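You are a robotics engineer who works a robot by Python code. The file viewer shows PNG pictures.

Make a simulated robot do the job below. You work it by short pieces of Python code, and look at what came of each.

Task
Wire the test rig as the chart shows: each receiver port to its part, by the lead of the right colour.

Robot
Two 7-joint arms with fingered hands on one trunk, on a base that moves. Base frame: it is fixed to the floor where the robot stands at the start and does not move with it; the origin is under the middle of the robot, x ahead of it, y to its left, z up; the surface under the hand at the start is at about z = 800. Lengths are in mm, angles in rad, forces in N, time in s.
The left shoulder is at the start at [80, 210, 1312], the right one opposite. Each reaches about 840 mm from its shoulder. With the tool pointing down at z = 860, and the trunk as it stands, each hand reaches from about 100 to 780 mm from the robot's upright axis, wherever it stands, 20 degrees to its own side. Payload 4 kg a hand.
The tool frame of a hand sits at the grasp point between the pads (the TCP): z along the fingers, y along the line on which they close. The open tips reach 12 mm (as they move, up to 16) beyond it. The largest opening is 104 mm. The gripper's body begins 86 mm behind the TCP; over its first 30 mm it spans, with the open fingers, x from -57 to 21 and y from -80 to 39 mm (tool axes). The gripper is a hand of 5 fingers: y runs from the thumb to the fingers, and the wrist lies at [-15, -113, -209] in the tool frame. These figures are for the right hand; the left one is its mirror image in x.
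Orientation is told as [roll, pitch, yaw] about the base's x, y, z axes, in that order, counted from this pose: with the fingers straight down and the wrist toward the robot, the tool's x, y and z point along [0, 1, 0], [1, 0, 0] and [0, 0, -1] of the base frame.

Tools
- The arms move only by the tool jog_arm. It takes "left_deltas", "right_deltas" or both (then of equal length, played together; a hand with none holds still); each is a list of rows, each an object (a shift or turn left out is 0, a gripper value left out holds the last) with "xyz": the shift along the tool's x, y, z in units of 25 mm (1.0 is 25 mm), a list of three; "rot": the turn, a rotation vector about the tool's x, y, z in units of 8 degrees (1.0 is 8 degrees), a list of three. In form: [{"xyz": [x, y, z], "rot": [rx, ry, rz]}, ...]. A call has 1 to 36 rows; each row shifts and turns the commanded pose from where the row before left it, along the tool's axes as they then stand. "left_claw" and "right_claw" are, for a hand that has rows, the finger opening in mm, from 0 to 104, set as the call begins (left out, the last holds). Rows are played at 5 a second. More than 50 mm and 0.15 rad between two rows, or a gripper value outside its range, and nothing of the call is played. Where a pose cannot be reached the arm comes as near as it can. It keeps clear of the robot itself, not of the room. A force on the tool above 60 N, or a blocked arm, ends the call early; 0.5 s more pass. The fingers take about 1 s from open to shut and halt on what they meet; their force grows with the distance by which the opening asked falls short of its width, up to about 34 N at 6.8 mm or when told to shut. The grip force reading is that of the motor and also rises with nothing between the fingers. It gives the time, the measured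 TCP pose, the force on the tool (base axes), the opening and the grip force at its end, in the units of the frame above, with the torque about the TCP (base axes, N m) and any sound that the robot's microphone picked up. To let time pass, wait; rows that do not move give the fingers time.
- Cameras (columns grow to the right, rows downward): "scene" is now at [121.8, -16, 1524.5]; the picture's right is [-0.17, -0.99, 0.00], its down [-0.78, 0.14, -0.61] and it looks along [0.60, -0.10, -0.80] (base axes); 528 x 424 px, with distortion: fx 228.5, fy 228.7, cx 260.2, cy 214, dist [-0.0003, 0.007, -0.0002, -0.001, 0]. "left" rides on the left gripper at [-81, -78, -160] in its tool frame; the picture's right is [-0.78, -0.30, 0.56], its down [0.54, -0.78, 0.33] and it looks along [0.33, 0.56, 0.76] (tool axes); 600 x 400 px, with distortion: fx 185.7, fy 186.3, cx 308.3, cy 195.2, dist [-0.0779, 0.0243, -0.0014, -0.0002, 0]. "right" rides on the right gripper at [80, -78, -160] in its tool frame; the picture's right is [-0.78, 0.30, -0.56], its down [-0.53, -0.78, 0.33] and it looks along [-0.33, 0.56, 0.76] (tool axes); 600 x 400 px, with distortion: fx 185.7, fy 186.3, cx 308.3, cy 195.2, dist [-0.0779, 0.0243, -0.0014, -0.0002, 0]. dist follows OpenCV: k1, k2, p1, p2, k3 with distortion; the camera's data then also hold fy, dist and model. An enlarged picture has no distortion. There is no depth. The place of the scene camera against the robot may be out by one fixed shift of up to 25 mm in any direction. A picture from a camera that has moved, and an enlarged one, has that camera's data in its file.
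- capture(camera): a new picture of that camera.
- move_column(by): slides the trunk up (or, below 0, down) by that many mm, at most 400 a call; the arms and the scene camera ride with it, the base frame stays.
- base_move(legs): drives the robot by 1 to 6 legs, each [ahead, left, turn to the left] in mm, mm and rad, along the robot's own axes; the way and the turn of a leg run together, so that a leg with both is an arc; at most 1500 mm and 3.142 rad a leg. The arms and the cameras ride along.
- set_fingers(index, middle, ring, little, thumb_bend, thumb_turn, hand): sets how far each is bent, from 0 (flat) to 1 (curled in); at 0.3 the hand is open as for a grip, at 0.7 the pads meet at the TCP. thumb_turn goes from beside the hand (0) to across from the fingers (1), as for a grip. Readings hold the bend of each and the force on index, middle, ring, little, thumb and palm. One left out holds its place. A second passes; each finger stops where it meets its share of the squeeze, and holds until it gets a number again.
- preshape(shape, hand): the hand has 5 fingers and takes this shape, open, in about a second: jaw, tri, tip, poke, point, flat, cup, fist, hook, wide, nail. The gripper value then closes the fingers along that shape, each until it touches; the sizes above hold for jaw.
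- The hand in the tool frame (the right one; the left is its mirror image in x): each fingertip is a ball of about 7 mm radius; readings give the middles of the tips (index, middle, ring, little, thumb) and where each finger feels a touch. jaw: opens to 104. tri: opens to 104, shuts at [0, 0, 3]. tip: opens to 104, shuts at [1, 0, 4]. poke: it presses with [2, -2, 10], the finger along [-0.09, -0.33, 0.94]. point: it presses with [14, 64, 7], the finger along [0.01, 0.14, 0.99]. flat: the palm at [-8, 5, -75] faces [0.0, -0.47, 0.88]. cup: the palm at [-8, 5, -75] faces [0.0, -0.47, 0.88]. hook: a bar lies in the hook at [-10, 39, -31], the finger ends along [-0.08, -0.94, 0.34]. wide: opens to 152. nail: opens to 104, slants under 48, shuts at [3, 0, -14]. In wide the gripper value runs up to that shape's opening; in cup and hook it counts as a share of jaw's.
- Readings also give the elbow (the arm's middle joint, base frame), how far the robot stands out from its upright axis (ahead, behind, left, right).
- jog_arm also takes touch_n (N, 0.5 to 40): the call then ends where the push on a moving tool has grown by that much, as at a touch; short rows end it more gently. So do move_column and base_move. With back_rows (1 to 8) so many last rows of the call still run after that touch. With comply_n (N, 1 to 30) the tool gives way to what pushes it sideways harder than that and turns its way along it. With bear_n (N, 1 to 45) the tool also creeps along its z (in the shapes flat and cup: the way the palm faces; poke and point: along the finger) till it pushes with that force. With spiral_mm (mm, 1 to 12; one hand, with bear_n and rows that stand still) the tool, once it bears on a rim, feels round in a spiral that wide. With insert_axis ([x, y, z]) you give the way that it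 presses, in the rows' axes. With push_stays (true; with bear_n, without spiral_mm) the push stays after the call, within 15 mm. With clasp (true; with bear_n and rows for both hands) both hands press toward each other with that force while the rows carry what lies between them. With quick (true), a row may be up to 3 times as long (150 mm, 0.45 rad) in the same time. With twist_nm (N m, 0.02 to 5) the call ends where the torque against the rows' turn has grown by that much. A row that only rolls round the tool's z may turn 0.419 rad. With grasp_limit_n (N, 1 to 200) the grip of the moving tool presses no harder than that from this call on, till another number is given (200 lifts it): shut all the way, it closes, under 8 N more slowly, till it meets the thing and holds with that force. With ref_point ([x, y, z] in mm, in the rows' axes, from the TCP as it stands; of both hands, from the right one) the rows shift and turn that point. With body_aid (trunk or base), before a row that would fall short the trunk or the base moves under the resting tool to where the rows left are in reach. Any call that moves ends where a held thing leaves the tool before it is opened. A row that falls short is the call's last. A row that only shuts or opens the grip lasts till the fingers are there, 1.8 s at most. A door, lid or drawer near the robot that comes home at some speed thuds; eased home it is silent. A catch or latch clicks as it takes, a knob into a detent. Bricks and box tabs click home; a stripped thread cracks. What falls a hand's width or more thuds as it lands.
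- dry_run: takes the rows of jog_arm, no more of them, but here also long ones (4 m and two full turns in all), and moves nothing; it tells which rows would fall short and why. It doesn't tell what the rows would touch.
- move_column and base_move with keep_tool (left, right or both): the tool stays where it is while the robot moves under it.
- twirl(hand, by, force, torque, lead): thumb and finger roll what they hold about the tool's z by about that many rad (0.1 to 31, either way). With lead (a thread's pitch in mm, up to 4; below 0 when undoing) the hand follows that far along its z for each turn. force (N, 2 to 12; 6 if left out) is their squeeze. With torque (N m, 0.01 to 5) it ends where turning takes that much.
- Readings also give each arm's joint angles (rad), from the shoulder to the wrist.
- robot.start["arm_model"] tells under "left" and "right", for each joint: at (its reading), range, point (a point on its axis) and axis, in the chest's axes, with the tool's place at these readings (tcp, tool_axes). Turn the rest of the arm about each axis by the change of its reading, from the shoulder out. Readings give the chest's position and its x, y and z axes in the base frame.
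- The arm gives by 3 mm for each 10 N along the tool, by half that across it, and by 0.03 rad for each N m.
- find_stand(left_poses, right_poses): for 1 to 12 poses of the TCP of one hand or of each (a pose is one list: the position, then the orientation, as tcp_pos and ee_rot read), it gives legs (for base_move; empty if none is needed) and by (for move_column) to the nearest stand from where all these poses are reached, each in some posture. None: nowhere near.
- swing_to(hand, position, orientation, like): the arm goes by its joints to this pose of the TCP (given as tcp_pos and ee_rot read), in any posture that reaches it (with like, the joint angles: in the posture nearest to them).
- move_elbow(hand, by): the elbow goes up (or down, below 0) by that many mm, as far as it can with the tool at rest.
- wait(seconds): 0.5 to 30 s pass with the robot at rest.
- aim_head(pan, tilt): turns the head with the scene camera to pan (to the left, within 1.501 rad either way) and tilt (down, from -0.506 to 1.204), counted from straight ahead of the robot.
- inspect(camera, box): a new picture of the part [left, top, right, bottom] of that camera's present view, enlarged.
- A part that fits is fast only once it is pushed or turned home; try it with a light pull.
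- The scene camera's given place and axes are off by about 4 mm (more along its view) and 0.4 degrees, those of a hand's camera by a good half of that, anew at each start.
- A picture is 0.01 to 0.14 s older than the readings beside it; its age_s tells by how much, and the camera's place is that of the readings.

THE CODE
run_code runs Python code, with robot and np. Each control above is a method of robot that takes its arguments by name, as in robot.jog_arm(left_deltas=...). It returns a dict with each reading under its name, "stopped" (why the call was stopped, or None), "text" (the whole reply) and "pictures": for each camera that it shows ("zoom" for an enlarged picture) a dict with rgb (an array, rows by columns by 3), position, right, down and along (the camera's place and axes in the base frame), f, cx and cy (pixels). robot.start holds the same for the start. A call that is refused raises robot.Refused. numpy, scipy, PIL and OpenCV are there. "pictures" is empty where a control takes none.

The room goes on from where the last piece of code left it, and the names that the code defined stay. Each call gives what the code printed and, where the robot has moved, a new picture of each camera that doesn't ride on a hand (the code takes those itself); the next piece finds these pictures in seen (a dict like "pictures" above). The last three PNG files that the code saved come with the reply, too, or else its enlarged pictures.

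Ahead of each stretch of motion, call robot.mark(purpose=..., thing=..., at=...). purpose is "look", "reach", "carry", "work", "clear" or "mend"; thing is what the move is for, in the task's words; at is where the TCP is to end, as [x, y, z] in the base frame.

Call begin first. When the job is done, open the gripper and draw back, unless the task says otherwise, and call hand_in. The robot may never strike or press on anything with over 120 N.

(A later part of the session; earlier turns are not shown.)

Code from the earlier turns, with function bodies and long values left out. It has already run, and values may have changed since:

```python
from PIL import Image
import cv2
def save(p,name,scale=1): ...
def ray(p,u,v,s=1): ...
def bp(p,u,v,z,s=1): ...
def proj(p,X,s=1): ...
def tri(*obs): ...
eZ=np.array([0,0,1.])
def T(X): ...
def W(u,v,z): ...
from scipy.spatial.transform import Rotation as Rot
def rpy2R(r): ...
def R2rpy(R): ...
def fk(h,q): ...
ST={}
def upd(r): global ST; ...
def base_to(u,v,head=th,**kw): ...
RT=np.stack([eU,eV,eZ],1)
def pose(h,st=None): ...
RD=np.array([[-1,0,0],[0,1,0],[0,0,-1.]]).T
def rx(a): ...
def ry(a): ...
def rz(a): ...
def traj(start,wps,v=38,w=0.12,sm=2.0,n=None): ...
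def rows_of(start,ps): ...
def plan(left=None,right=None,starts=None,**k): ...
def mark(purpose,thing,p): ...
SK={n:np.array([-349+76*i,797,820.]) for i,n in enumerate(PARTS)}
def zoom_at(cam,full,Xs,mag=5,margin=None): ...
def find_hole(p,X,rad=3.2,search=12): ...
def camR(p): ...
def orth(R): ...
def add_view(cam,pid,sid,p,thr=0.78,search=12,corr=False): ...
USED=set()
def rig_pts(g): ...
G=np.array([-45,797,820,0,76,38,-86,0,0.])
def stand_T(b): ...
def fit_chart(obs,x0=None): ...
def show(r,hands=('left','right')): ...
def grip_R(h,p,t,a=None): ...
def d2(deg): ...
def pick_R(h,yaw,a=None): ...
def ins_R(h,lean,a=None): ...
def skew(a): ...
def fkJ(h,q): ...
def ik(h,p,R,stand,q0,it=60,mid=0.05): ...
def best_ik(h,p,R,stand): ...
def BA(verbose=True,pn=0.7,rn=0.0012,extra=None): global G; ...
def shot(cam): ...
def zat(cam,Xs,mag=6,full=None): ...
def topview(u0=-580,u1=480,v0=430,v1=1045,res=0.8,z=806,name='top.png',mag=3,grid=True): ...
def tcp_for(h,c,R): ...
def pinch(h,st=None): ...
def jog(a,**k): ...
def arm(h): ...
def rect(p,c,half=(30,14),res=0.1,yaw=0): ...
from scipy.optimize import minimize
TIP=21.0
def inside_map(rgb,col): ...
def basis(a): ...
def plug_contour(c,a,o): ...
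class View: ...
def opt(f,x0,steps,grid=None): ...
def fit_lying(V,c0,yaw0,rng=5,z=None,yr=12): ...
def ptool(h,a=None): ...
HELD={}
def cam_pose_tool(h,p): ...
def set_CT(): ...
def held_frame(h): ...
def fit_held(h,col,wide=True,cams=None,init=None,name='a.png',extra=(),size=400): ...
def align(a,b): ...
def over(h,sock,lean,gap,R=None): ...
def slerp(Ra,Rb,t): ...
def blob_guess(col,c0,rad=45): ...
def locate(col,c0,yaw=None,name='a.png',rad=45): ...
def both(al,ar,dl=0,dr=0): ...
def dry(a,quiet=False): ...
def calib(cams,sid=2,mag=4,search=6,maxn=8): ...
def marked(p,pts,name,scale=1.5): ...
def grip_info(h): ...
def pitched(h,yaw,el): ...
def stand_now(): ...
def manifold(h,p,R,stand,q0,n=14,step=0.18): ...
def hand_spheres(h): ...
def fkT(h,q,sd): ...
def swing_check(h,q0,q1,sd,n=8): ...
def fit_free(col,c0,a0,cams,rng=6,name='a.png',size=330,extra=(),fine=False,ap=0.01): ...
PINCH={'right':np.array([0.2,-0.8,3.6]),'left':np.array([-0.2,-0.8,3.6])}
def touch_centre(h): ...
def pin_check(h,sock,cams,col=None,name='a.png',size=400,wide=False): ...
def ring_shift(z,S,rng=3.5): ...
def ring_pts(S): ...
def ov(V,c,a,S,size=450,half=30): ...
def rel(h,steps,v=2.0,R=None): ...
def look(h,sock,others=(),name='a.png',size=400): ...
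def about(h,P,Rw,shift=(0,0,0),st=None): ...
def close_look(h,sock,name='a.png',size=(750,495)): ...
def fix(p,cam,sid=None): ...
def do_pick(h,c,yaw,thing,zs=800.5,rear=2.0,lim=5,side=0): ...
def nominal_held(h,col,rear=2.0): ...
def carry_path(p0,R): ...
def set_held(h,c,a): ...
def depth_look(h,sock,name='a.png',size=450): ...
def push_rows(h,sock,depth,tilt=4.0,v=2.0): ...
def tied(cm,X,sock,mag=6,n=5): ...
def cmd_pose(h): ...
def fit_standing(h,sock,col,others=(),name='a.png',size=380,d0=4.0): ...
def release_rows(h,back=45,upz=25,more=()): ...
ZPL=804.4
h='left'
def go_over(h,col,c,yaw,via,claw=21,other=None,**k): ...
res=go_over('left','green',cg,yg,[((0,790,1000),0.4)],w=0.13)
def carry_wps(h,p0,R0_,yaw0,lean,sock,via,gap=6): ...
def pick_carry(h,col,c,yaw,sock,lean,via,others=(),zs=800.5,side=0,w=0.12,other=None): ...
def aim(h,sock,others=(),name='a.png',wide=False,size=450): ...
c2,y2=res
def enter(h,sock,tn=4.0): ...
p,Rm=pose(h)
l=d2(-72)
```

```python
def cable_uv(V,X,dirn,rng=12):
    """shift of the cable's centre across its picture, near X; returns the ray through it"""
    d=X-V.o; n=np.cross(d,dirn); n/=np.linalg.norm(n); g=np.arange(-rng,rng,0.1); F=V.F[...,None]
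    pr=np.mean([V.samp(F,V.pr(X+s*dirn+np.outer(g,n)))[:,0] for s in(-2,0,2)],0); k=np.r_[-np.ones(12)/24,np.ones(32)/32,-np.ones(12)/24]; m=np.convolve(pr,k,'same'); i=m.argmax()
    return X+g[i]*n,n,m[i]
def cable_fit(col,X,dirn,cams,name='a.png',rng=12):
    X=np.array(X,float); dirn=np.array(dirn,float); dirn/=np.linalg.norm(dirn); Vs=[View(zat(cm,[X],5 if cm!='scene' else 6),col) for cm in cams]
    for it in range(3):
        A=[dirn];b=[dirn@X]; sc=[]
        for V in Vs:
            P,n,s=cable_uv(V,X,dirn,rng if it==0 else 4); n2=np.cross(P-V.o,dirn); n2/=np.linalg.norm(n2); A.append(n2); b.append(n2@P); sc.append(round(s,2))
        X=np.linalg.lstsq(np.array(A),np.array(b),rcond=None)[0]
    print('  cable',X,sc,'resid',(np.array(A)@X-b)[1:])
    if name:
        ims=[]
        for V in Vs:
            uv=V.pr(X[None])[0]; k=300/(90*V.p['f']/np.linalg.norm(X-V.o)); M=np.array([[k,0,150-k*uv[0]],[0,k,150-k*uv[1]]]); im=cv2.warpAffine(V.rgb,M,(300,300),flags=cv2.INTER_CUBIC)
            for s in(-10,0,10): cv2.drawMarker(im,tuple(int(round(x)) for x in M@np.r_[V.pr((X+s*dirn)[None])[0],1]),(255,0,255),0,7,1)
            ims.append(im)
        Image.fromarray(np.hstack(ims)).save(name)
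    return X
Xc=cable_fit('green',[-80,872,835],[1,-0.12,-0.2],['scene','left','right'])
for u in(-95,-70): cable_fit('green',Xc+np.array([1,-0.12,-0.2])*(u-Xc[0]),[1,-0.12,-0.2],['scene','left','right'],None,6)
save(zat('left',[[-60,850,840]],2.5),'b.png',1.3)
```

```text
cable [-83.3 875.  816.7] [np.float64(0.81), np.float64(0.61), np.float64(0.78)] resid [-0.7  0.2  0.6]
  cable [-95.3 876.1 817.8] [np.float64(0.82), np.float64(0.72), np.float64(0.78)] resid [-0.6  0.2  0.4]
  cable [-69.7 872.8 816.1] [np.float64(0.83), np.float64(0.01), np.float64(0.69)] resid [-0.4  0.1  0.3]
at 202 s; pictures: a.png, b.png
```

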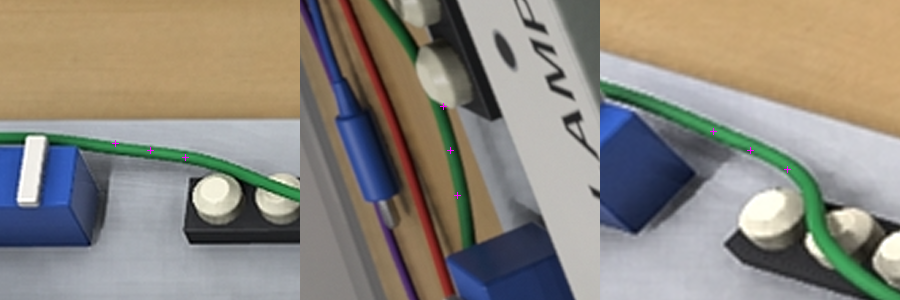

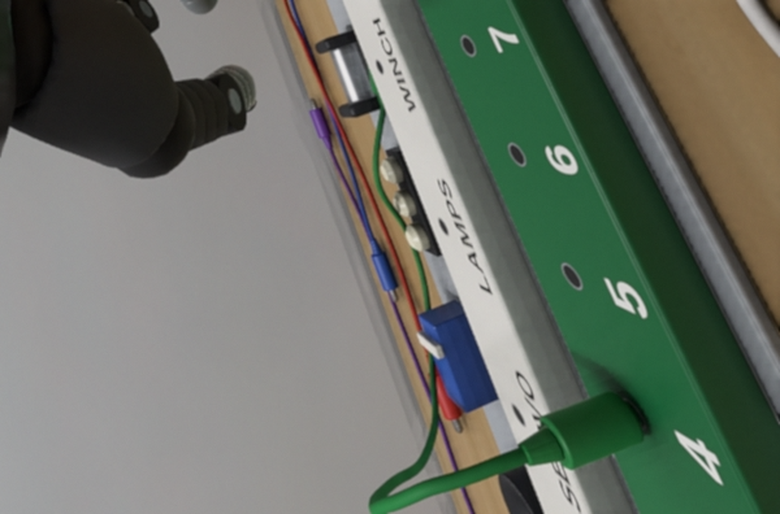

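```python
Xc=np.array([-87,875.3,817.0]); Rc_=rz(-6)@RD; p,Rm=pose(h); tg=tcp_for(h,Xc+[0,0,22],Rc_)
a=plan(left=[((20,790,965),slerp(Rm,Rc_,0.55)),(tg+[8,0,55],Rc_),(tg,Rc_,15)],w=0.13)
if dry(a):
    mark('mend','green lead',tg); r=jog(a,left_claw=14); arm(h); print(ST['left_fingertips'],pinch(h))
    V=View(zat(h,[Xc+[0,0,8]],4),'green'); P,n,s=cable_uv(V,Xc,np.array([1,-0.1,-0.08])); print(bp(V.p,*V.pr(P[None])[0],817.0)@RT,s)
    marked(V.p,[Xc],'a.png',1.2)
```

```text
dry: every row is in reach
t 205.6 stopped: None
  left T [-87.7 875.7 843.2] rot [0.003, 0.002, -0.361] F [0.3 0.1 0.5] w 14.9 gf 0.1
  left q [1.0, 0.69, -1.52, 1.42, 0.43, -0.88, 0.43] elbow [-251.9  496.1 1064.7]
[[-1.5, 13.7, 3.9], [8.3, -4.2, -46.8], [25.3, -6.9, -56.4], [37.5, -8.5, -61.9], [-0.2, -14.6, 2.9]] [-87.6 874.9 839.6]
[-87. 876. 817.] 0.7894432263912242
at 206 s; pictures: scene, a.png
```

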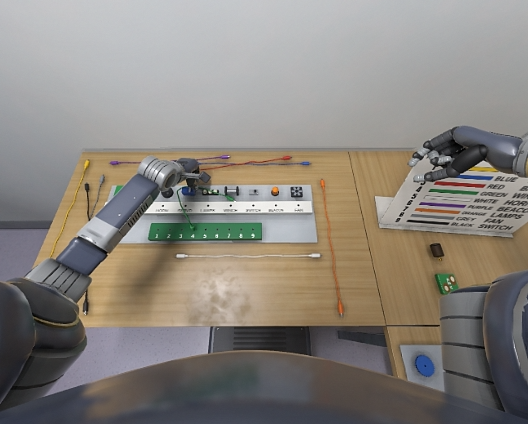

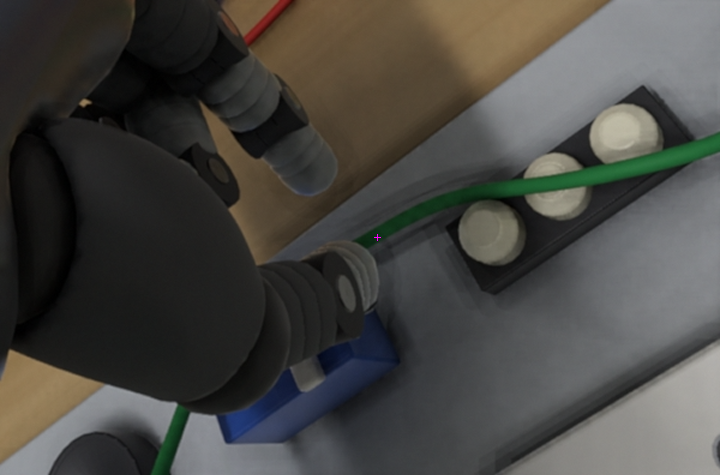

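```python
d=np.array([-87,876,815.8])-pinch(h)
r=jog(rel(h,[((d[0],d[1],d[2]+6),7),((0,0,-6),3)]),touch_n=4)
if not r['stopped']:
    r=jog({h+'_deltas':[{}]*6},left_claw=0,grasp_limit_n=8); grip_info(h)
    if r['left_finger forces'][0]>1:
        p,Rm=pose(h); Re=rz(-75)@RD; e=tcp_for(h,(28,826,975),Re); mark('mend','green lead',e)
        a=plan(left=[(p+[2,0,25],Rm,8),((-50,860,905),slerp(Rm,Re,0.25),20),((0,835,955),slerp(Rm,Re,0.7),20),(e,Re,12)],w=0.1,sm=2.5)
        if dry(a,True): r=jog(a); grip_info(h); arm(h)
save(zat('scene',[[20,800,880]],4),'a.png',1.3); save(zat('right',[[30,800,880]],4),'b.png',1.3)
```

```text
t 207.2 stopped: None
  left T [-87.  876.5 818.6] rot [0.001, 0.003, -0.363] F [-0.7  0.7 -0.1] w 14.9 gf 0.1
t 209.5 stopped: None
  left T [-87.  876.6 818.8] rot [0.001, 0.004, -0.362] F [ 0.8 -0.5 -0.3] w 0.0 gf 8.2
 grip left: w 0.0 f [0.0, 0.1, 0.0, 0.0, 0.0, 0.0] sep 9.7
at 210 s; pictures: scene, a.png, b.png
```

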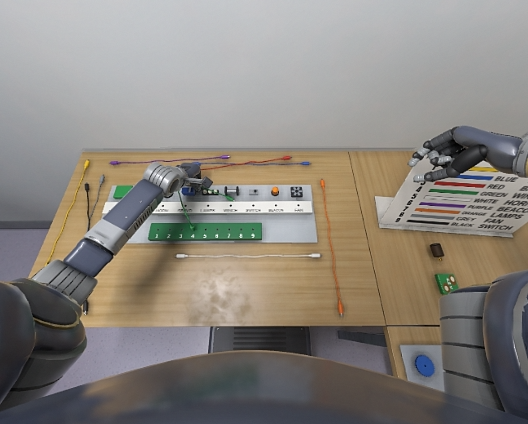

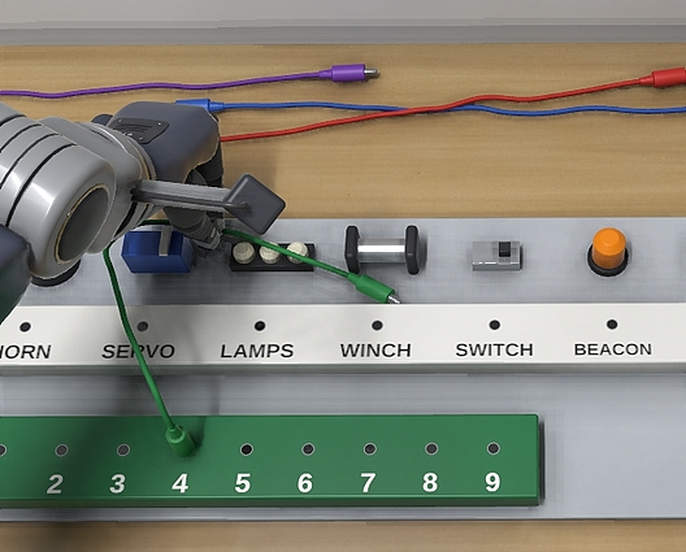

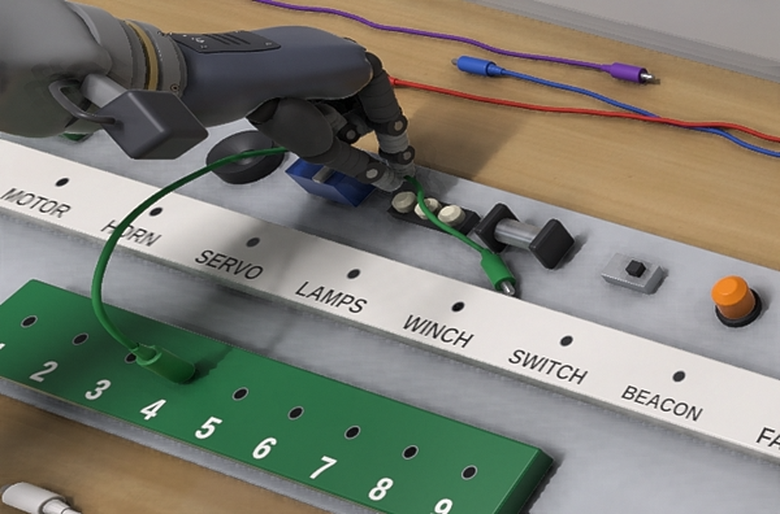

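```python
p,Rm=pose(h); Re=rz(-75)@RD; e=tcp_for(h,(28,826,975),Re); mark('mend','green lead',e)
a=plan(left=[(p+[2,0,25],Rm,8),((-50,860,905),slerp(Rm,Re,0.25),20),((0,835,955),slerp(Rm,Re,0.7),20),(e,Re,12)],w=0.1,sm=2.5)
if dry(a,True): r=jog(a); grip_info(h); arm(h)
save(zat('scene',[[20,800,880]],4),'a.png',1.3); save(zat('right',[[30,800,900]],3.5),'b.png',1.3)
```

```text
t 213.7 stopped: None
  left T [ 29.1 824.6 978.1] rot [0.005, -0.005, -1.567] F [ 0.5  0.2 -0.6] w 0.0 gf 8.2
 grip left: w 0.0 f [0.0, 0.1, 0.0, 0.1, 0.0, 0.1] sep 8.5
  left q [0.79, 1.08, -1.44, 1.5, 1.48, -1.14, -0.72] elbow [-284.8  583.6 1151.5]
at 214 s; pictures: scene, a.png, b.png
```

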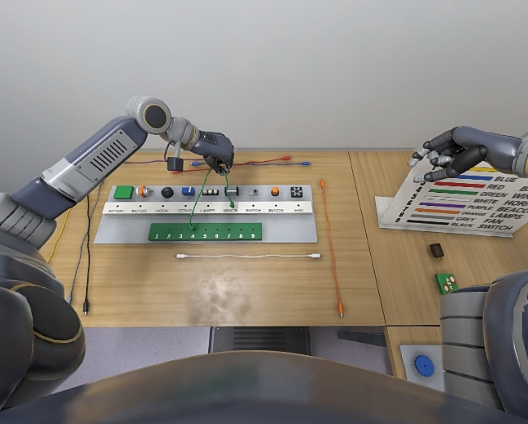

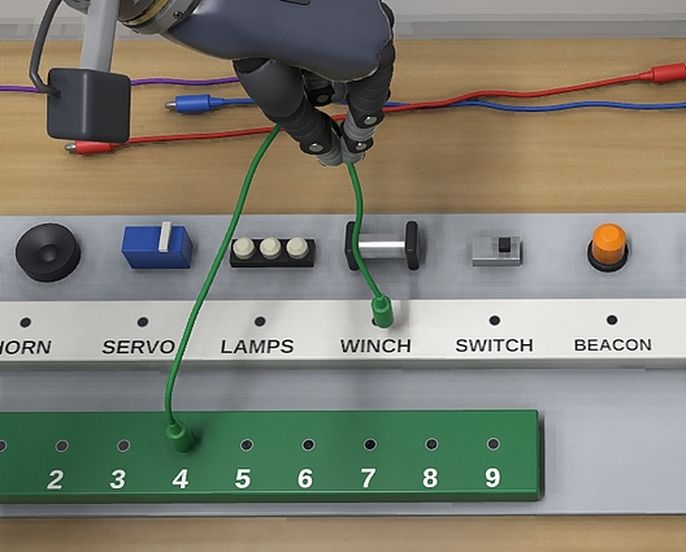

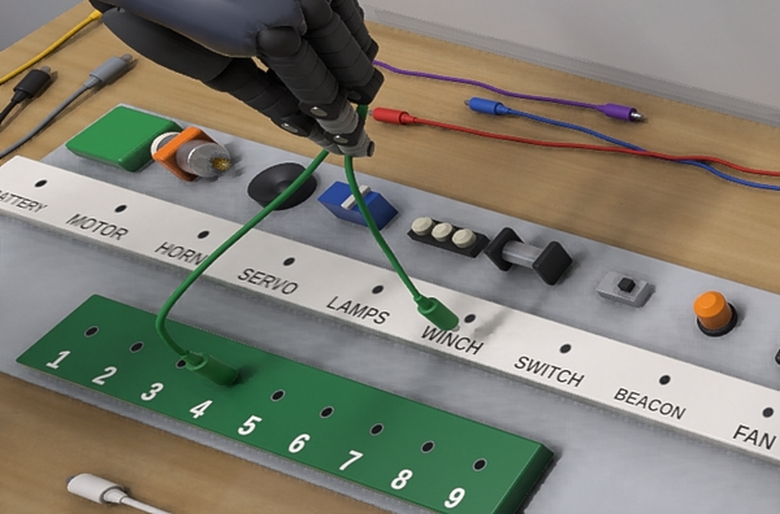

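```python
zs_=zat('scene',[[20,800,880]],4); zr=zat('right',[[30,800,900]],3.5)
X,e=tri((zs_,382,311,1.3),(zr,438,313,1.3)); print(T(X),e)
ch,ah=fit_free('green',T(X),[0,0,-1],['scene','right'],3,size=260,ap=0.002)
h='right'; lean=-85; Ri=ins_R(h,lean); pr,Rr=pose(h); so=tcp_for(h,ch+d2(lean)*28+[0,0,5],Ri)
for k,w_ in enumerate([[((250,730,990),slerp(Rr,Ri,0.3)),((90,730,900),slerp(Rr,Ri,0.85)),(so+[5,-12,5],Ri,20),(so,Ri,12)],[((200,760,980),slerp(Rr,Ri,0.1)),((80,730,900),slerp(Rr,Ri,0.8)),(so+[5,-12,5],Ri,20),(so,Ri,12)]]):
    a=plan(right=w_,w=0.12); print(k,len(a['right_deltas']))
    if dry(a):
        mark('mend','green lead',so); r=jog(a,right_claw=24); arm(h)
        ch,ah=fit_free('green',ch,ah,['right','scene','left'],3,size=330,ap=0.002); print(pinch(h)); break
```

```text
[ 39.3 787.7 858.1] [0.5, 0.5]
  green centre [ 41.4 784.5 857.4] axis [-0.013, 0.017, -1.0] tip [ 41.1 784.9 836.4] offs [-0.4 -1.5] score 0.91
0 23
 dry: every row is in reach
t 219.9 stopped: None
  right T [ 41.9 753.4 865.4] rot [-0.994, 0.001, 1.398] F [ 0.6 -0.4 -0.5] w 25.9 gf 0.0
  right q [0.74, 0.52, -2.05, 1.58, -0.54, -0.48, -0.04] elbow [ 452.   513.6 1040.4]
  green centre [ 41.  785.1 858.9] axis [0.01, 0.016, -1.0] tip [ 41.2 785.4 837.9] offs [-0.   0.1  0.4 -0. ] score 0.94
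[ 42.5 756.4 863.3]
at 220 s; pictures: scene, a.png
```

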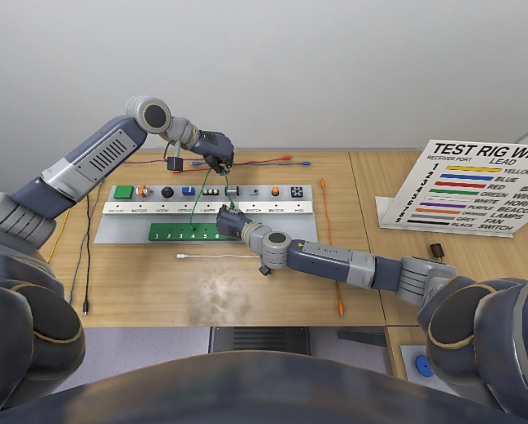

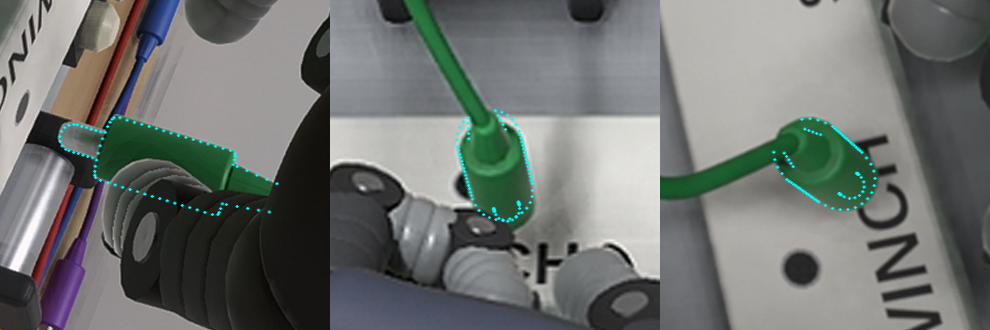

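```python
d=np.array([41.0,784.1,864.0])-pinch(h); mark('mend','green lead',pose(h)[0]+d)
r=jog(rel(h,[(d,8)]),right_claw=20)
r=jog({h+'_deltas':[{}]*4},right_claw=0,grasp_limit_n=8); grip_info(h)
if r['right_finger forces'][0]>1.5:
    HELD[h]=dict(c=touch_centre(h)+5*ptool(h),a=ptool(h),col='green'); tg,Rn=over(h,'WINCH',lean,4.5); pl,Rl=pose('left')
    mark('carry','green lead to WINCH',tg)
    r=jog(both(plan(left=[(pl+[-22,12,-26],Rl,9)]),plan(right=[(tg+[0,0,6],Rn,6),(tg,Rn,4)]))); grip_info(h)
    HELD[h]['c']=touch_centre(h)+5*ptool(h); aim(h,'WINCH',['left'],size=400)
```

```text
t 221.5 stopped: None
  right T [ 41.  783.2 865.8] rot [-0.994, 0.0, 1.398] F [-0.6  0.2 -0.5] w 20.3 gf 0.1
t 223.1 stopped: None
  right T [ 40.9 782.8 865.8] rot [-0.995, -0.001, 1.397] F [-0.5  0.8 -0.2] w 9.7 gf 8.7
 grip right: w 9.7 f [6.6, 0.1, 0.1, 0.0, 6.5, 0.0] sep 21.8 | idx tip[ 1.5 10.9  3.4] al -0.7 dn 0.8 y -4.3 ang 10 | thb tip[  0.1 -10.9   3.2] al -0.6 dn 0.2 y 5.3 ang 2
t 225.4 stopped: None
  left T [  6.3 835.5 951.9] rot [0.005, 0.001, -1.568] F [ 0.7 -0.1 -0.5] w 0.0 gf 7.5
  right T [ 31.3 794.2 855.4] rot [-0.992, 0.0, 1.399] F [-0.2 -0.6  0.2] w 9.6 gf 8.0
 grip right: w 9.6 f [6.6, 0.1, 0.1, 0.0, 6.6, 0.1] sep 21.6 | idx tip[ 1.5 10.9  3.4] al -0.2 dn -0.1 y -4.6 ang -1 | thb tip[  1.2 -10.7   2.8] al 0.5 dn 0.8 y 4.9 ang 10
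  own tie [1.  1.1 1.8] score 0.43
   left tied by 4 [-0.1  2.4  0. ]
  fit along,up,y,pivot,yaw [ 0.9 -1.1 -0.1 -8.2 -0.6] [np.float64(0.37), np.float64(0.14)] | tip - socket [-1.6  0.3  1.6] tilt u,v deg [-0.1  8. ]
at 225 s; pictures: scene, a.png
```

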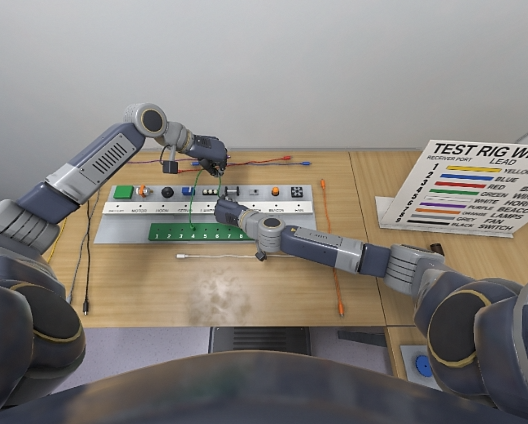

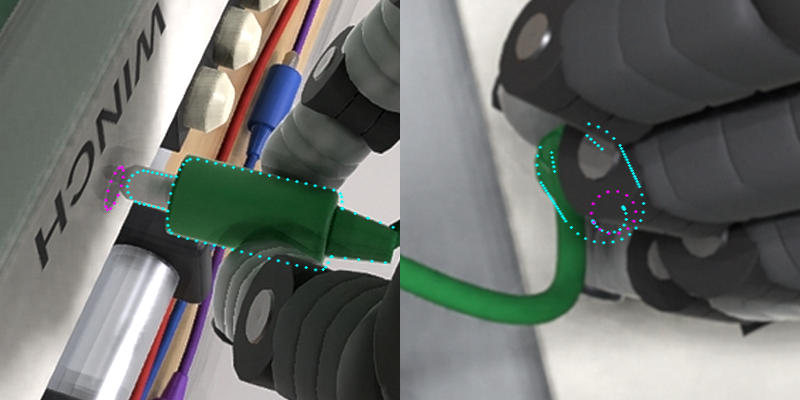

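```python
HELD[h].update(c=touch_centre(h)+5.5*ptool(h),a=ptool(h)); aim(h,'WINCH',[],size=300)
enter(h,'WINCH',3.0); c3,a3=depth_look(h,'WINCH',size=400)
```

```text
own tie [0.9 1.  1.8] score 0.43
  fit along,up,y,pivot,yaw [ 0.8 -1.1 -0.1  2.6 -5.1] [np.float64(0.4)] | tip - socket [ 0.4 -3.5  1.1] tilt u,v deg [ 5.3 -2.3]
t 227.4 stopped: stopped in row 7 (right hand): the force on the tool changed by as much as was asked; the commanded pose now lies on the row's line, as far along as the tool got
  right T [ 31.  799.2 849.7] rot [-0.992, 0.0, 1.399] F [-0.9 -0.4  0.9] w 9.6 gf 8.4
 grip right: w 9.6 f [6.7, 0.0, 0.1, 0.1, 6.3, 0.0] sep 21.6 | idx tip[ 1.5 10.9  3.4] al -0.2 dn 0.1 y -5.1 ang 1 | thb tip[  1.2 -10.7   2.8] al -0.3 dn 0.6 y 5.0 ang 7
  down 5.7 for a gap of 1.1
  slid 1.3, lean 1.1 deg, tip - socket [-0.9  2.3 -4.1] score 0.42
at 227 s; pictures: scene, a.png
```

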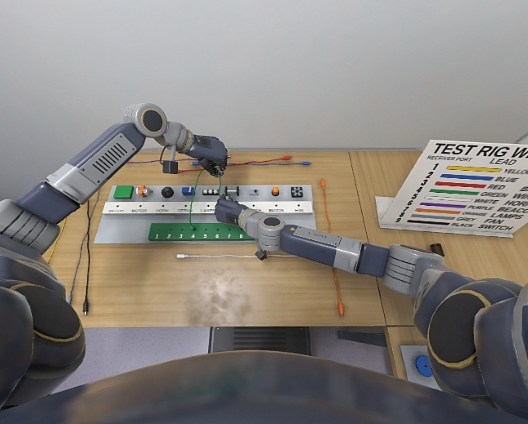

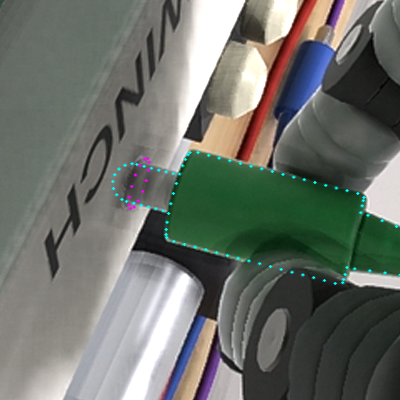

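```python
r=jog({h+'_deltas':[{}]*3},**{h+'_claw':0},grasp_limit_n=15); grip_info(h); z0=pose(h)[0][2]
def dn_of(h):
    tc=ST[h+'_touch']; tp=np.array(ST[h+'_fingertips']); up=held_frame(h)[1]
    return np.mean([-(np.array(tc[i])-tp[i])@up for i in(0,4)])
if abs(dn_of(h))<1.7:
    r=jog(push_rows(h,'WINCH',11.5,3.0,2.0),touch_n=14); grip_info(h); print('down',z0-pose(h)[0][2])
close_look(h,'WINCH','a.png',(600,396))
```

```text
t 228.3 stopped: None
  right T [ 31.4 799.3 849.6] rot [-0.992, 0.0, 1.399] F [ 0.6 -0.6  1.4] w 8.4 gf 15.1
 grip right: w 8.4 f [14.3, 0.0, 0.0, 0.1, 14.6, 0.0] sep 20.3 | idx tip[0.4 9.5 4.3] al 0.4 dn 0.0 y -3.2 ang 0 | thb tip[  1.2 -10.7   2.8] al -0.0 dn 0.1 y 5.5 ang 1
t 230.2 stopped: None
  right T [ 30.1 797.  844.7] rot [-1.004, -0.057, 1.408] F [ 1.4  0.8 13.7] w 8.1 gf 14.9
 grip right: w 8.1 f [12.4, 0.0, 0.0, 0.1, 15.8, 0.0] sep 21.5 | idx tip[ 1.7 11.2  3.6] al -1.1 dn 0.3 y -5.6 ang 4 | thb tip[ -1.4 -10.    1.6] al -0.3 dn 1.6 y 5.3 ang 17
down 4.899999999999977
at 230 s; pictures: scene, a.png
```

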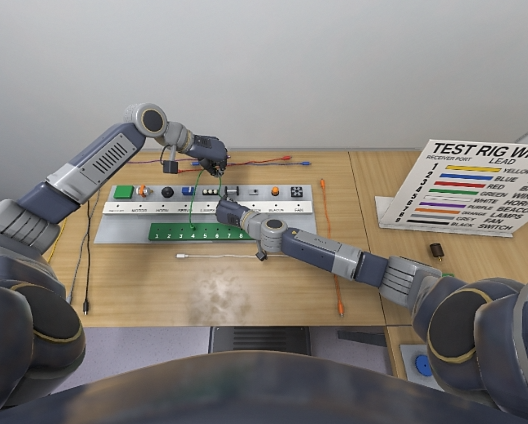

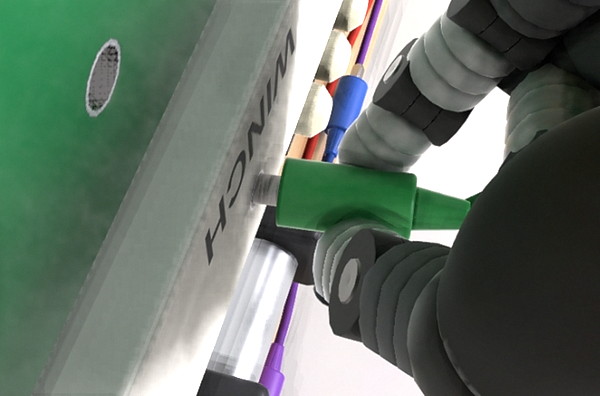

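```python
p,Rm=pose(h); t=-Rm[:,1].copy(); t[2]=0; t/=np.linalg.norm(t)
e=about(h,pinch(h),Rot.from_rotvec(np.cross(eZ,t)*np.radians(2.5)).as_matrix(),(1.8,2.4,-0.5))
r=jog(plan(right=[e+(0.9,)],sm=1,w=0.02)); grip_info(h)
close_look(h,'WINCH','a.png',(600,396))
```

```text
t 231.7 stopped: None
  right T [ 33.  799.4 840.5] rot [-0.998, -0.098, 1.406] F [0.2 0.1 5.7] w 7.1 gf 15.1
  ! heard: snap
 grip right: w 7.1 f [14.4, 0.1, 0.0, 0.0, 14.6, 0.0] sep 21.2 | idx tip[ 5.3 10.4  3.2] al 0.3 dn 1.0 y -4.5 ang 13 | thb tip[  1.2 -10.4   3.5] al 0.5 dn -1.3 y 4.1 ang -17
at 232 s; pictures: scene, a.png
```

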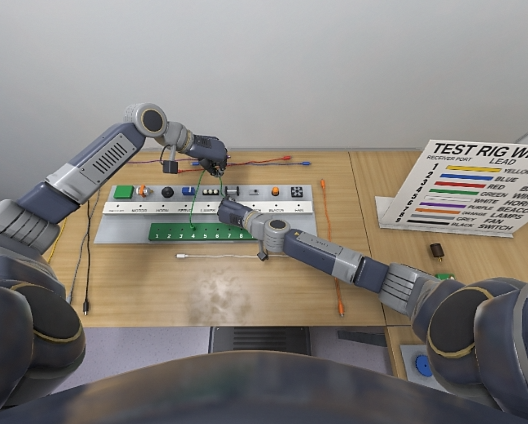

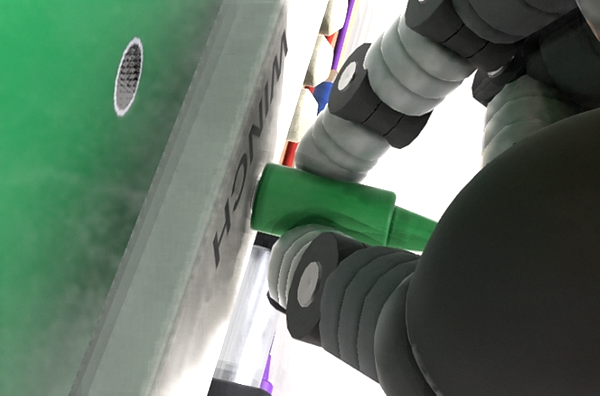

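```python
USED.add('WINCH')
a,e=release_rows(h,75,30); mark('clear','green lead',e[0]); r=jog(a,right_claw=22)
pl,Rl=pose('left'); Re=rz(-10)@RD; e=tcp_for('left',(-35,905,835),Re); mark('carry','green lead slack',e)
pr,Rr=pose('right')
al=plan(left=[((-15,885,915),slerp(Rl,Re,0.55),20),(e,Re,14)],w=0.11)
if dry(al,True):
    r=jog(al)
    save(zat('scene',[[0,800,850]],4),'a.png',1.3); save(zat('right',[[-20,820,860]],2),'b.png',1.3)
```

```text
t 234.0 stopped: None
  right T [ 44.2 726.3 872. ] rot [-0.995, -0.094, 1.404] F [0.2 0.5 0.5] w 21.7 gf 0.1
t 237.1 stopped: None
  left T [-32.7 903.4 839.6] rot [0.0, -0.003, -0.434] F [ 3.5 -5.   1.3] w 0.0 gf 7.5
at 237 s; pictures: scene, a.png, b.png
```

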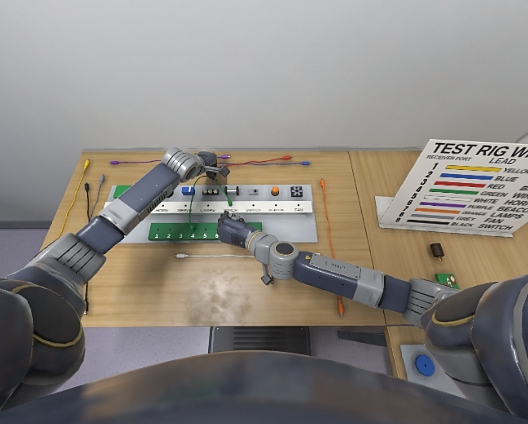

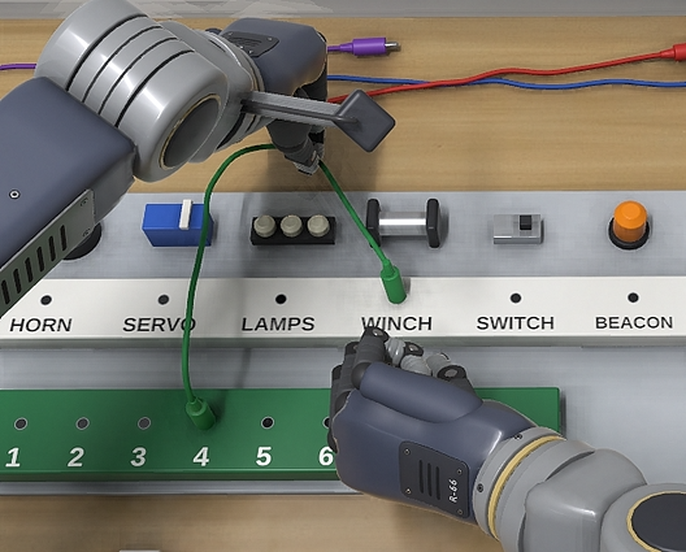

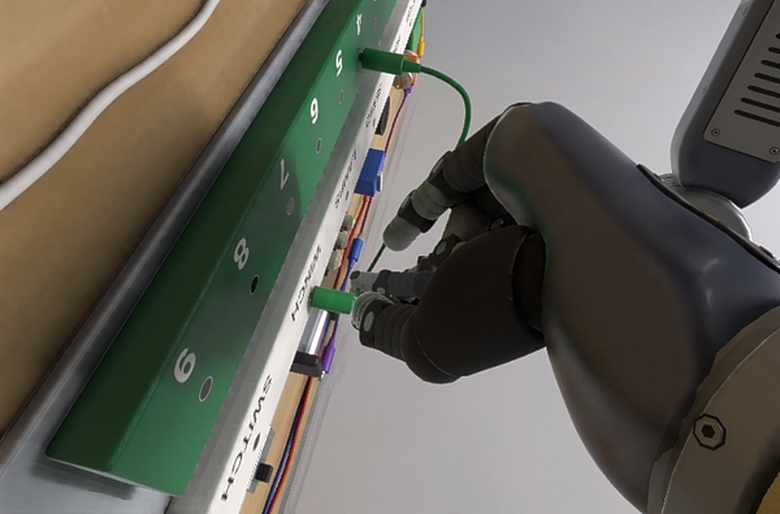

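```python
pl,Rl=pose('left'); mark('clear','green lead',pl+[0,0,110])
a=plan(left=[(pl+[4,-5,2],Rl,3),(pl+[4,-5,25],Rl,10),(pl+[0,-5,110],Rl,25)],starts={'left':cmd_pose('left')},sm=1); a['left_deltas']=[{}]*2+a['left_deltas']
r=jog(a,left_claw=34)
save(zat('scene',[[0,800,850]],4),'a.png',1.3)
ims=[cv2.resize(zat('right',[SK[n]+[0,0,12]],6)['rgb'],(450,297)) for n in('P4','WINCH')]; Image.fromarray(np.hstack(ims)).save('b.png')
```

```text
t 241.0 stopped: None
  left T [-34.7 899.5 949.2] rot [0.0, -0.003, -0.432] F [ 0.5  0.5 -0.7] w 34.9 gf 0.0
at 241 s; pictures: scene, a.png, b.png
```

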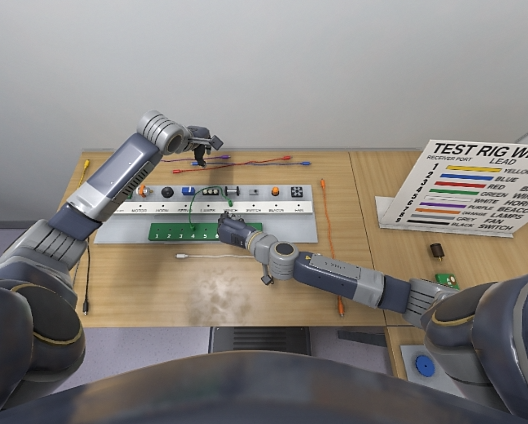

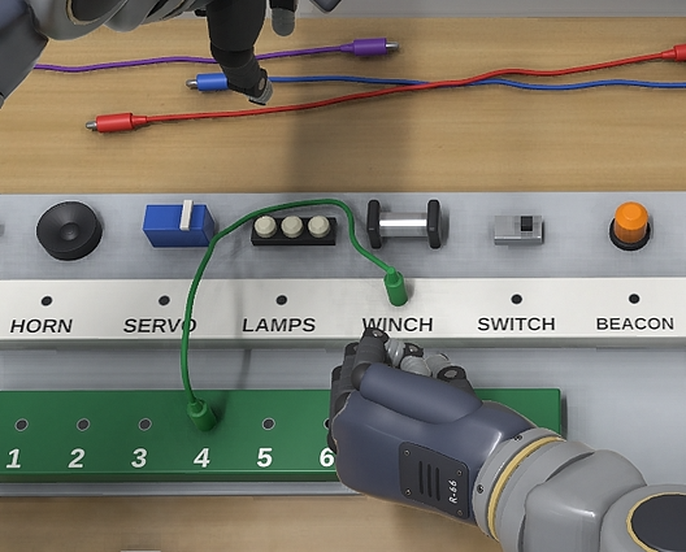

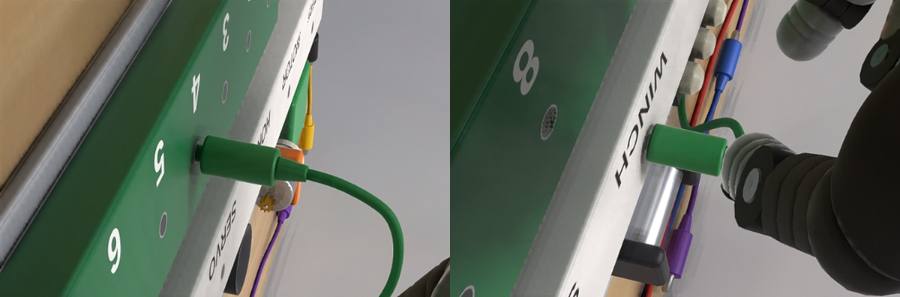

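```python
def upright(z,S,half=(11,7,22),res=0.06):
    """picture on the upright plane through the socket that faces the camera"""
    o=T(z['position']); d=S-o; e1=np.cross(d,eZ); e1/=np.linalg.norm(e1); us=np.arange(-half[0],half[0],res); zs=np.arange(half[2],-half[1],-res); U,Z=np.meshgrid(us,zs)
    q=proj(z,(S+U.reshape(-1,1)*e1+Z.reshape(-1,1)*eZ)@RT.T).reshape(U.shape+(2,)).astype(np.float32); im=cv2.remap(z['rgb'],q[...,0],q[...,1],cv2.INTER_CUBIC)
    im=np.clip(im*np.clip(120/im.mean(),1,2.5),0,255).astype(np.uint8)
    for k in range(-4,20,2): y=int((half[2]-k)/res); cv2.line(im,(0,y),(14 if k else 30,y),(255,255,0),1)
    return im
Image.fromarray(np.hstack([upright(zat('right',[SK[n]+[0,0,6]],6),SK[n],(11,7,30),0.07) for n in('P4','WINCH')])).save('a.png')
for n in('P4','WINCH'): d=SK[n]-T(shot('right')['position']); print(n,'elev',np.degrees(np.arctan2(-d[2],np.hypot(d[0],d[1]))),np.linalg.norm(d))
```

```text
P4 elev 12.830952482281402 276.8758932075818
WINCH elev 13.106521641847122 271.1531971773673
at 241 s; pictures: a.png
```

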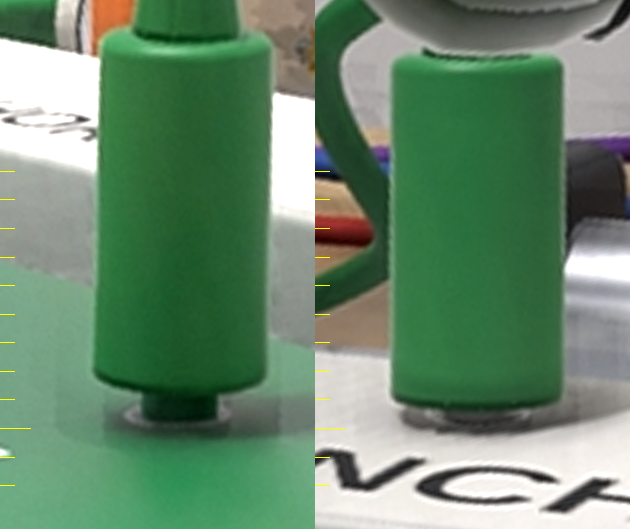

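```python
DSK=np.array([0.4,1.7,0]); G[:3]+=DSK; SK.update(rig_pts(G))
_fix1=fix
def fix(p,cam,sid=None):
    q=_fix1(p,cam,sid)
    if cam=='scene': q['position']=q['position']+W(*DSK)
    return q
def comp_push(h,depth,F=9.0,tilt=3.0,v=1.8,pre=(0,0,0)):
    """push rows that offset the arm's and the thumb's give"""
    p,Rm=pose(h); t=-Rm[:,1].copy(); t[2]=0; t/=np.linalg.norm(t); l=-Rm[:,2].copy(); l[2]=0; l/=np.linalg.norm(l)
    e=about(h,pinch(h),Rot.from_rotvec(np.cross(eZ,t)*np.radians(tilt)).as_matrix(),np.array([0,0,-depth])-0.17*F*l+0.09*F*t+np.array(pre,float))
    return plan(**{h:[e+(v,)]},sm=1)
h='right'; Ri=ins_R(h,-88); pn=SK['P4']+[0.5,0,2.4+24+7]; p,Rm=pose(h); tg=tcp_for(h,pn,Ri)
mark('mend','green lead in port 4',tg)
a=plan(right=[((0,675,868),Ri,25),(tg+[2,-40,2],Ri,25),(tg,Ri,10)],w=0.1)
if dry(a,True):
    r=jog(a,right_claw=20); arm(h); print(pinch(h),pn)
    HELD[h]=dict(col='green',c=PINCH[h],a=ptool(h)); c4,a4,dep,tie=fit_standing(h,'P4','green',[],d0=5)
```

```text
t 243.6 stopped: None
  right T [-81.4 711.3 857.1] rot [-0.998, -0.005, 1.349] F [0.4 0.1 0.1] w 20.1 gf 0.0
  right q [1.17, -0.26, -2.07, 1.3, -0.72, -0.35, -0.65] elbow [ 280.6  367.5 1003.7]
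[-80.7 714.2 855. ] [-81.5 715.  855.8]
  own tie [0.3 0.4 0.7] 0.59
  standing: lean u,v -1.8 9.1 depth 7.4 [-0.2  0.4] score 0.50
at 244 s; pictures: scene, a.png
```

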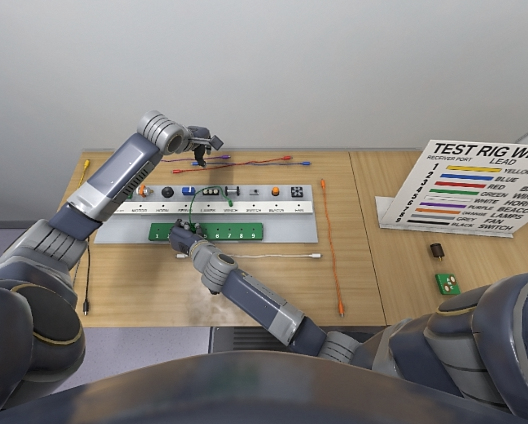

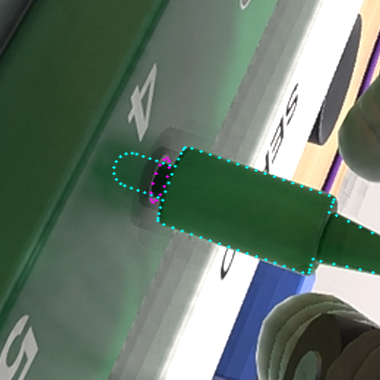

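```python
r=jog(rel(h,[((-0.7,1.6,1.2),2)]),right_claw=12)
r=jog({h+'_deltas':[{}]*3},right_claw=4,grasp_limit_n=9); grip_info(h); z0=pose(h)[0][2]
mark('mend','green lead in port 4',pose(h)[0]+[0,0,-5])
r=jog(comp_push(h,9.0),touch_n=11); grip_info(h); print('down',z0-pose(h)[0][2])
Image.fromarray(upright(zat('right',[SK['P4']+[0,0,12]],5),SK['P4'],(22,7,40),0.11)).save('a.png')
```

```text
t 246.1 stopped: None
  right T [-81.9 712.3 857.2] rot [-0.998, -0.005, 1.349] F [-0.2 -0.6  0.4] w 8.0 gf 1.2
t 247.2 stopped: None
  right T [-82.1 712.1 857.3] rot [-0.999, -0.008, 1.349] F [-0.6 -0.2  1.1] w 6.0 gf 5.5
 grip right: w 6.0 f [4.1, 0.0, 0.0, 0.0, 3.1, 0.0] sep 17.1 | idx tip[1.4 7.8 4.1] al 1.3 dn -0.7 y -3.4 ang -12 | thb tip[ 0.  -9.1  1.9] al 3.0 dn 0.6 y 4.8 ang 8
t 248.9 stopped: None
  right T [-82.2 712.8 853.4] rot [-1.002, -0.061, 1.353] F [ 0.3 -1.1 10.5] w 5.9 gf 8.6
 grip right: w 5.9 f [11.0, 0.1, 0.1, 0.1, 8.1, 0.1] sep 17.6 | idx tip[1.3 8.7 4.3] al 2.1 dn -0.6 y -2.4 ang -15 | thb tip[-0.6 -8.5  1.3] al 2.0 dn 1.8 y 4.2 ang 23
down 3.8999999999999773
at 249 s; pictures: scene, a.png
```

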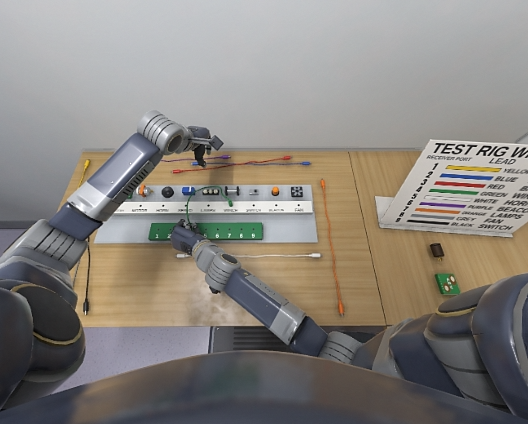

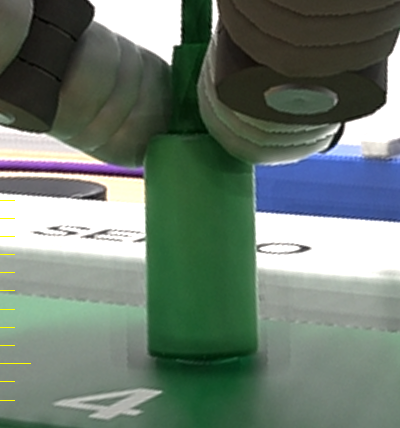

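```python
a,e=release_rows(h,70,20); mark('clear','green lead',e[0]); r=jog(a,right_claw=22); arm(h)
Image.fromarray(np.hstack([upright(zat('right',[SK[n]+[0,0,6]],6),SK[n],(11,7,30),0.1) for n in('P4','WINCH')])).save('a.png')
print('nail reach test')
PIN_NAIL={'right':np.array([2.6,-0.3,-14.3]),'left':np.array([-2.6,-0.3,-14.3])}
PIN_TIP={k:v.copy() for k,v in PINCH.items()}
cw_,yw=locate('white',(302,632),0,name=None)
```

```text
t 251.2 stopped: None
  right T [-76.  642.7 873.5] rot [-0.994, -0.055, 1.348] F [-0.3 -0.3  0.2] w 22.5 gf 0.2
  right q [0.74, -0.11, -1.98, 1.45, -0.97, -0.55, -0.17] elbow [335.4 378.6 996.1]
nail reach test
  white at [303.  634.2 806.8] yaw 0.2 score 0.58
at 251 s; pictures: scene, a.png
```

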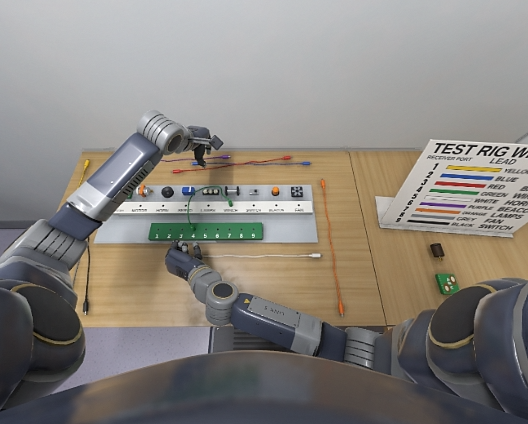

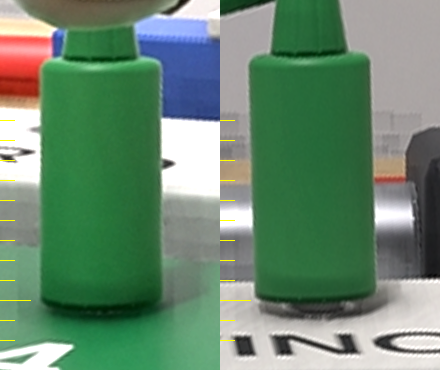

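```python
def repress(h,sock,col,lean,proud,via=(),offs=(0,0,0)):
    PINCH[h]=PIN_TIP[h]; Ri=ins_R(h,lean); pn=SK[sock]+[0,0,proud+24+7.5]+np.array(offs); tg=tcp_for(h,pn,Ri); l=d2(lean)
    mark('mend','%s lead in %s'%(col,sock),tg)
    a=plan(**{h:[(x,Ri,28) for x in via]+[(tg+l*45+[0,0,6],Ri,25),(tg+l*12,Ri,14)]},w=0.1)
    if not dry(a,True): return
    r=jog(a,**{h+'_claw':18}); d=pn-pinch(h); tie,sc,x=ring_shift(zat(h,[SK[sock]+[0,0,10]],5),SK[sock]); 
    r=jog(rel(h,[(d,5)])); r=jog({h+'_deltas':[{}]*3},**{h+'_claw':4},grasp_limit_n=9); grip_info(h); z0=pose(h)[0][2]
    r=jog(comp_push(h,proud+7.0),touch_n=10); grip_info(h); print('down',z0-pose(h)[0][2])
    Image.fromarray(upright(zat(h,[SK[sock]+[0,0,12]],5),SK[sock],(22,7,40),0.13)).save('a.png')
repress('right','WINCH','green',-88,1.2,via=[(-10,660,885)],offs=(0,0.8,0))
```

```text
t 254.0 stopped: None
  right T [ 31.2 788.7 855.9] rot [-0.999, -0.005, 1.35] F [-0.2  0.   0.5] w 21.8 gf 0.0
t 255.0 stopped: None
  right T [ 33.1 799.3 857. ] rot [-1.001, -0.005, 1.35] F [-0.3 -1.2 -0.5] w 21.8 gf 0.0
t 256.9 stopped: None
  right T [ 33.  798.9 857.3] rot [-1.001, -0.005, 1.35] F [ 0.8 -0.4  1.3] w 6.4 gf 5.5
 grip right: w 6.4 f [3.4, 0.1, 0.0, 0.1, 3.2, 0.0] sep 17.1 | idx tip[1.3 7.8 4.5] al 0.2 dn -1.5 y -5.1 ang -16 | thb tip[ 0.1 -9.   1.8] al 0.9 dn 0.8 y 5.6 ang 8
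t 258.6 stopped: None
  right T [ 31.6 798.6 854.6] rot [-1.007, -0.057, 1.352] F [-0.5 -1.6  9.2] w 4.7 gf 3.8
 grip right: w 4.7 f [7.8, 0.0, 0.1, 0.0, 4.7, 0.1] sep 17.8 | idx tip[1.4 9.3 3.9] al 1.7 dn 0.4 y -3.7 ang 5 | thb tip[-2.2 -8.   2. ] al 1.2 dn -0.5 y 5.1 ang -6
down 2.699999999999932
at 259 s; pictures: scene, a.png
```

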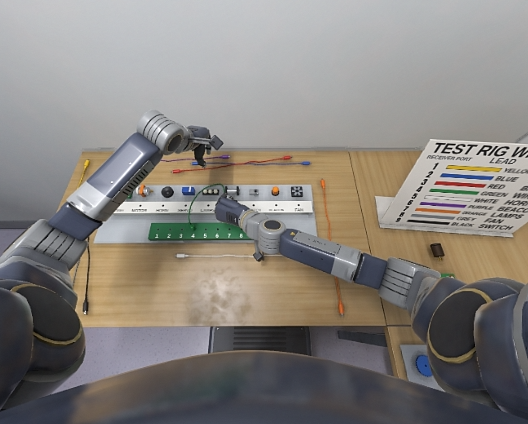

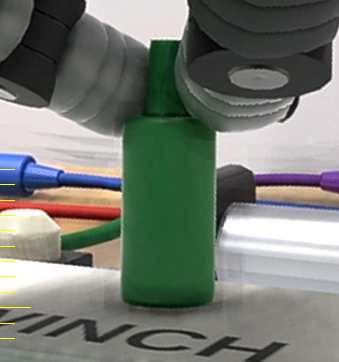

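```python
h='right'; Rw=pick_R('left',0)
a,e=release_rows(h,85,35); mark('clear','green lead',e[0])
r=jog(both(plan(left=[((-300,800,1010),Rw,30)]),a),right_claw=22)
r=base_to(5,305)
r=robot.preshape(shape='nail',hand='right'); upd(r); PINCH['right']=PIN_NAIL['right'].copy(); arm('right'); arm('left')
save(zat('scene',[[-100,720,850]],3),'b.png',1.3)
```

```text
t 261.6 stopped: None
  left T [-300.   801.4 1011.4] rot [-0.574, 0.003, -0.259] F [-0.1  0.4  0.5] w 34.9 gf 0.0
  right T [ 38.2 715.9 889.4] rot [-1.002, -0.052, 1.349] F [0.4 0.  0.1] w 23.0 gf 0.1
leg [-24.6 122.6] -0.002308729295160794
t 263.5 stopped: None
  left T [-421.   778.2 1011.8] rot [-0.571, 0.001, -0.264] F [-0.   0.5  0.6] w 34.9 gf 0.0
  right T [-82.7 692.3 888.9] rot [-1.0, -0.051, 1.344] F [-0.   0.8  0.3] w 23.0 gf 0.0
base [  4.  306.2   0. ] -14.954198452914486
  right q [0.89, 0.45, -2.22, 1.71, -0.67, -0.59, 0.02] elbow [ 336.8  462.1 1033.7]
  left q [1.47, 0.92, -1.06, 1.3, 1.51, -1.35, -0.24] elbow [-434.9  392.8 1103.2]
at 265 s; pictures: scene, b.png
```

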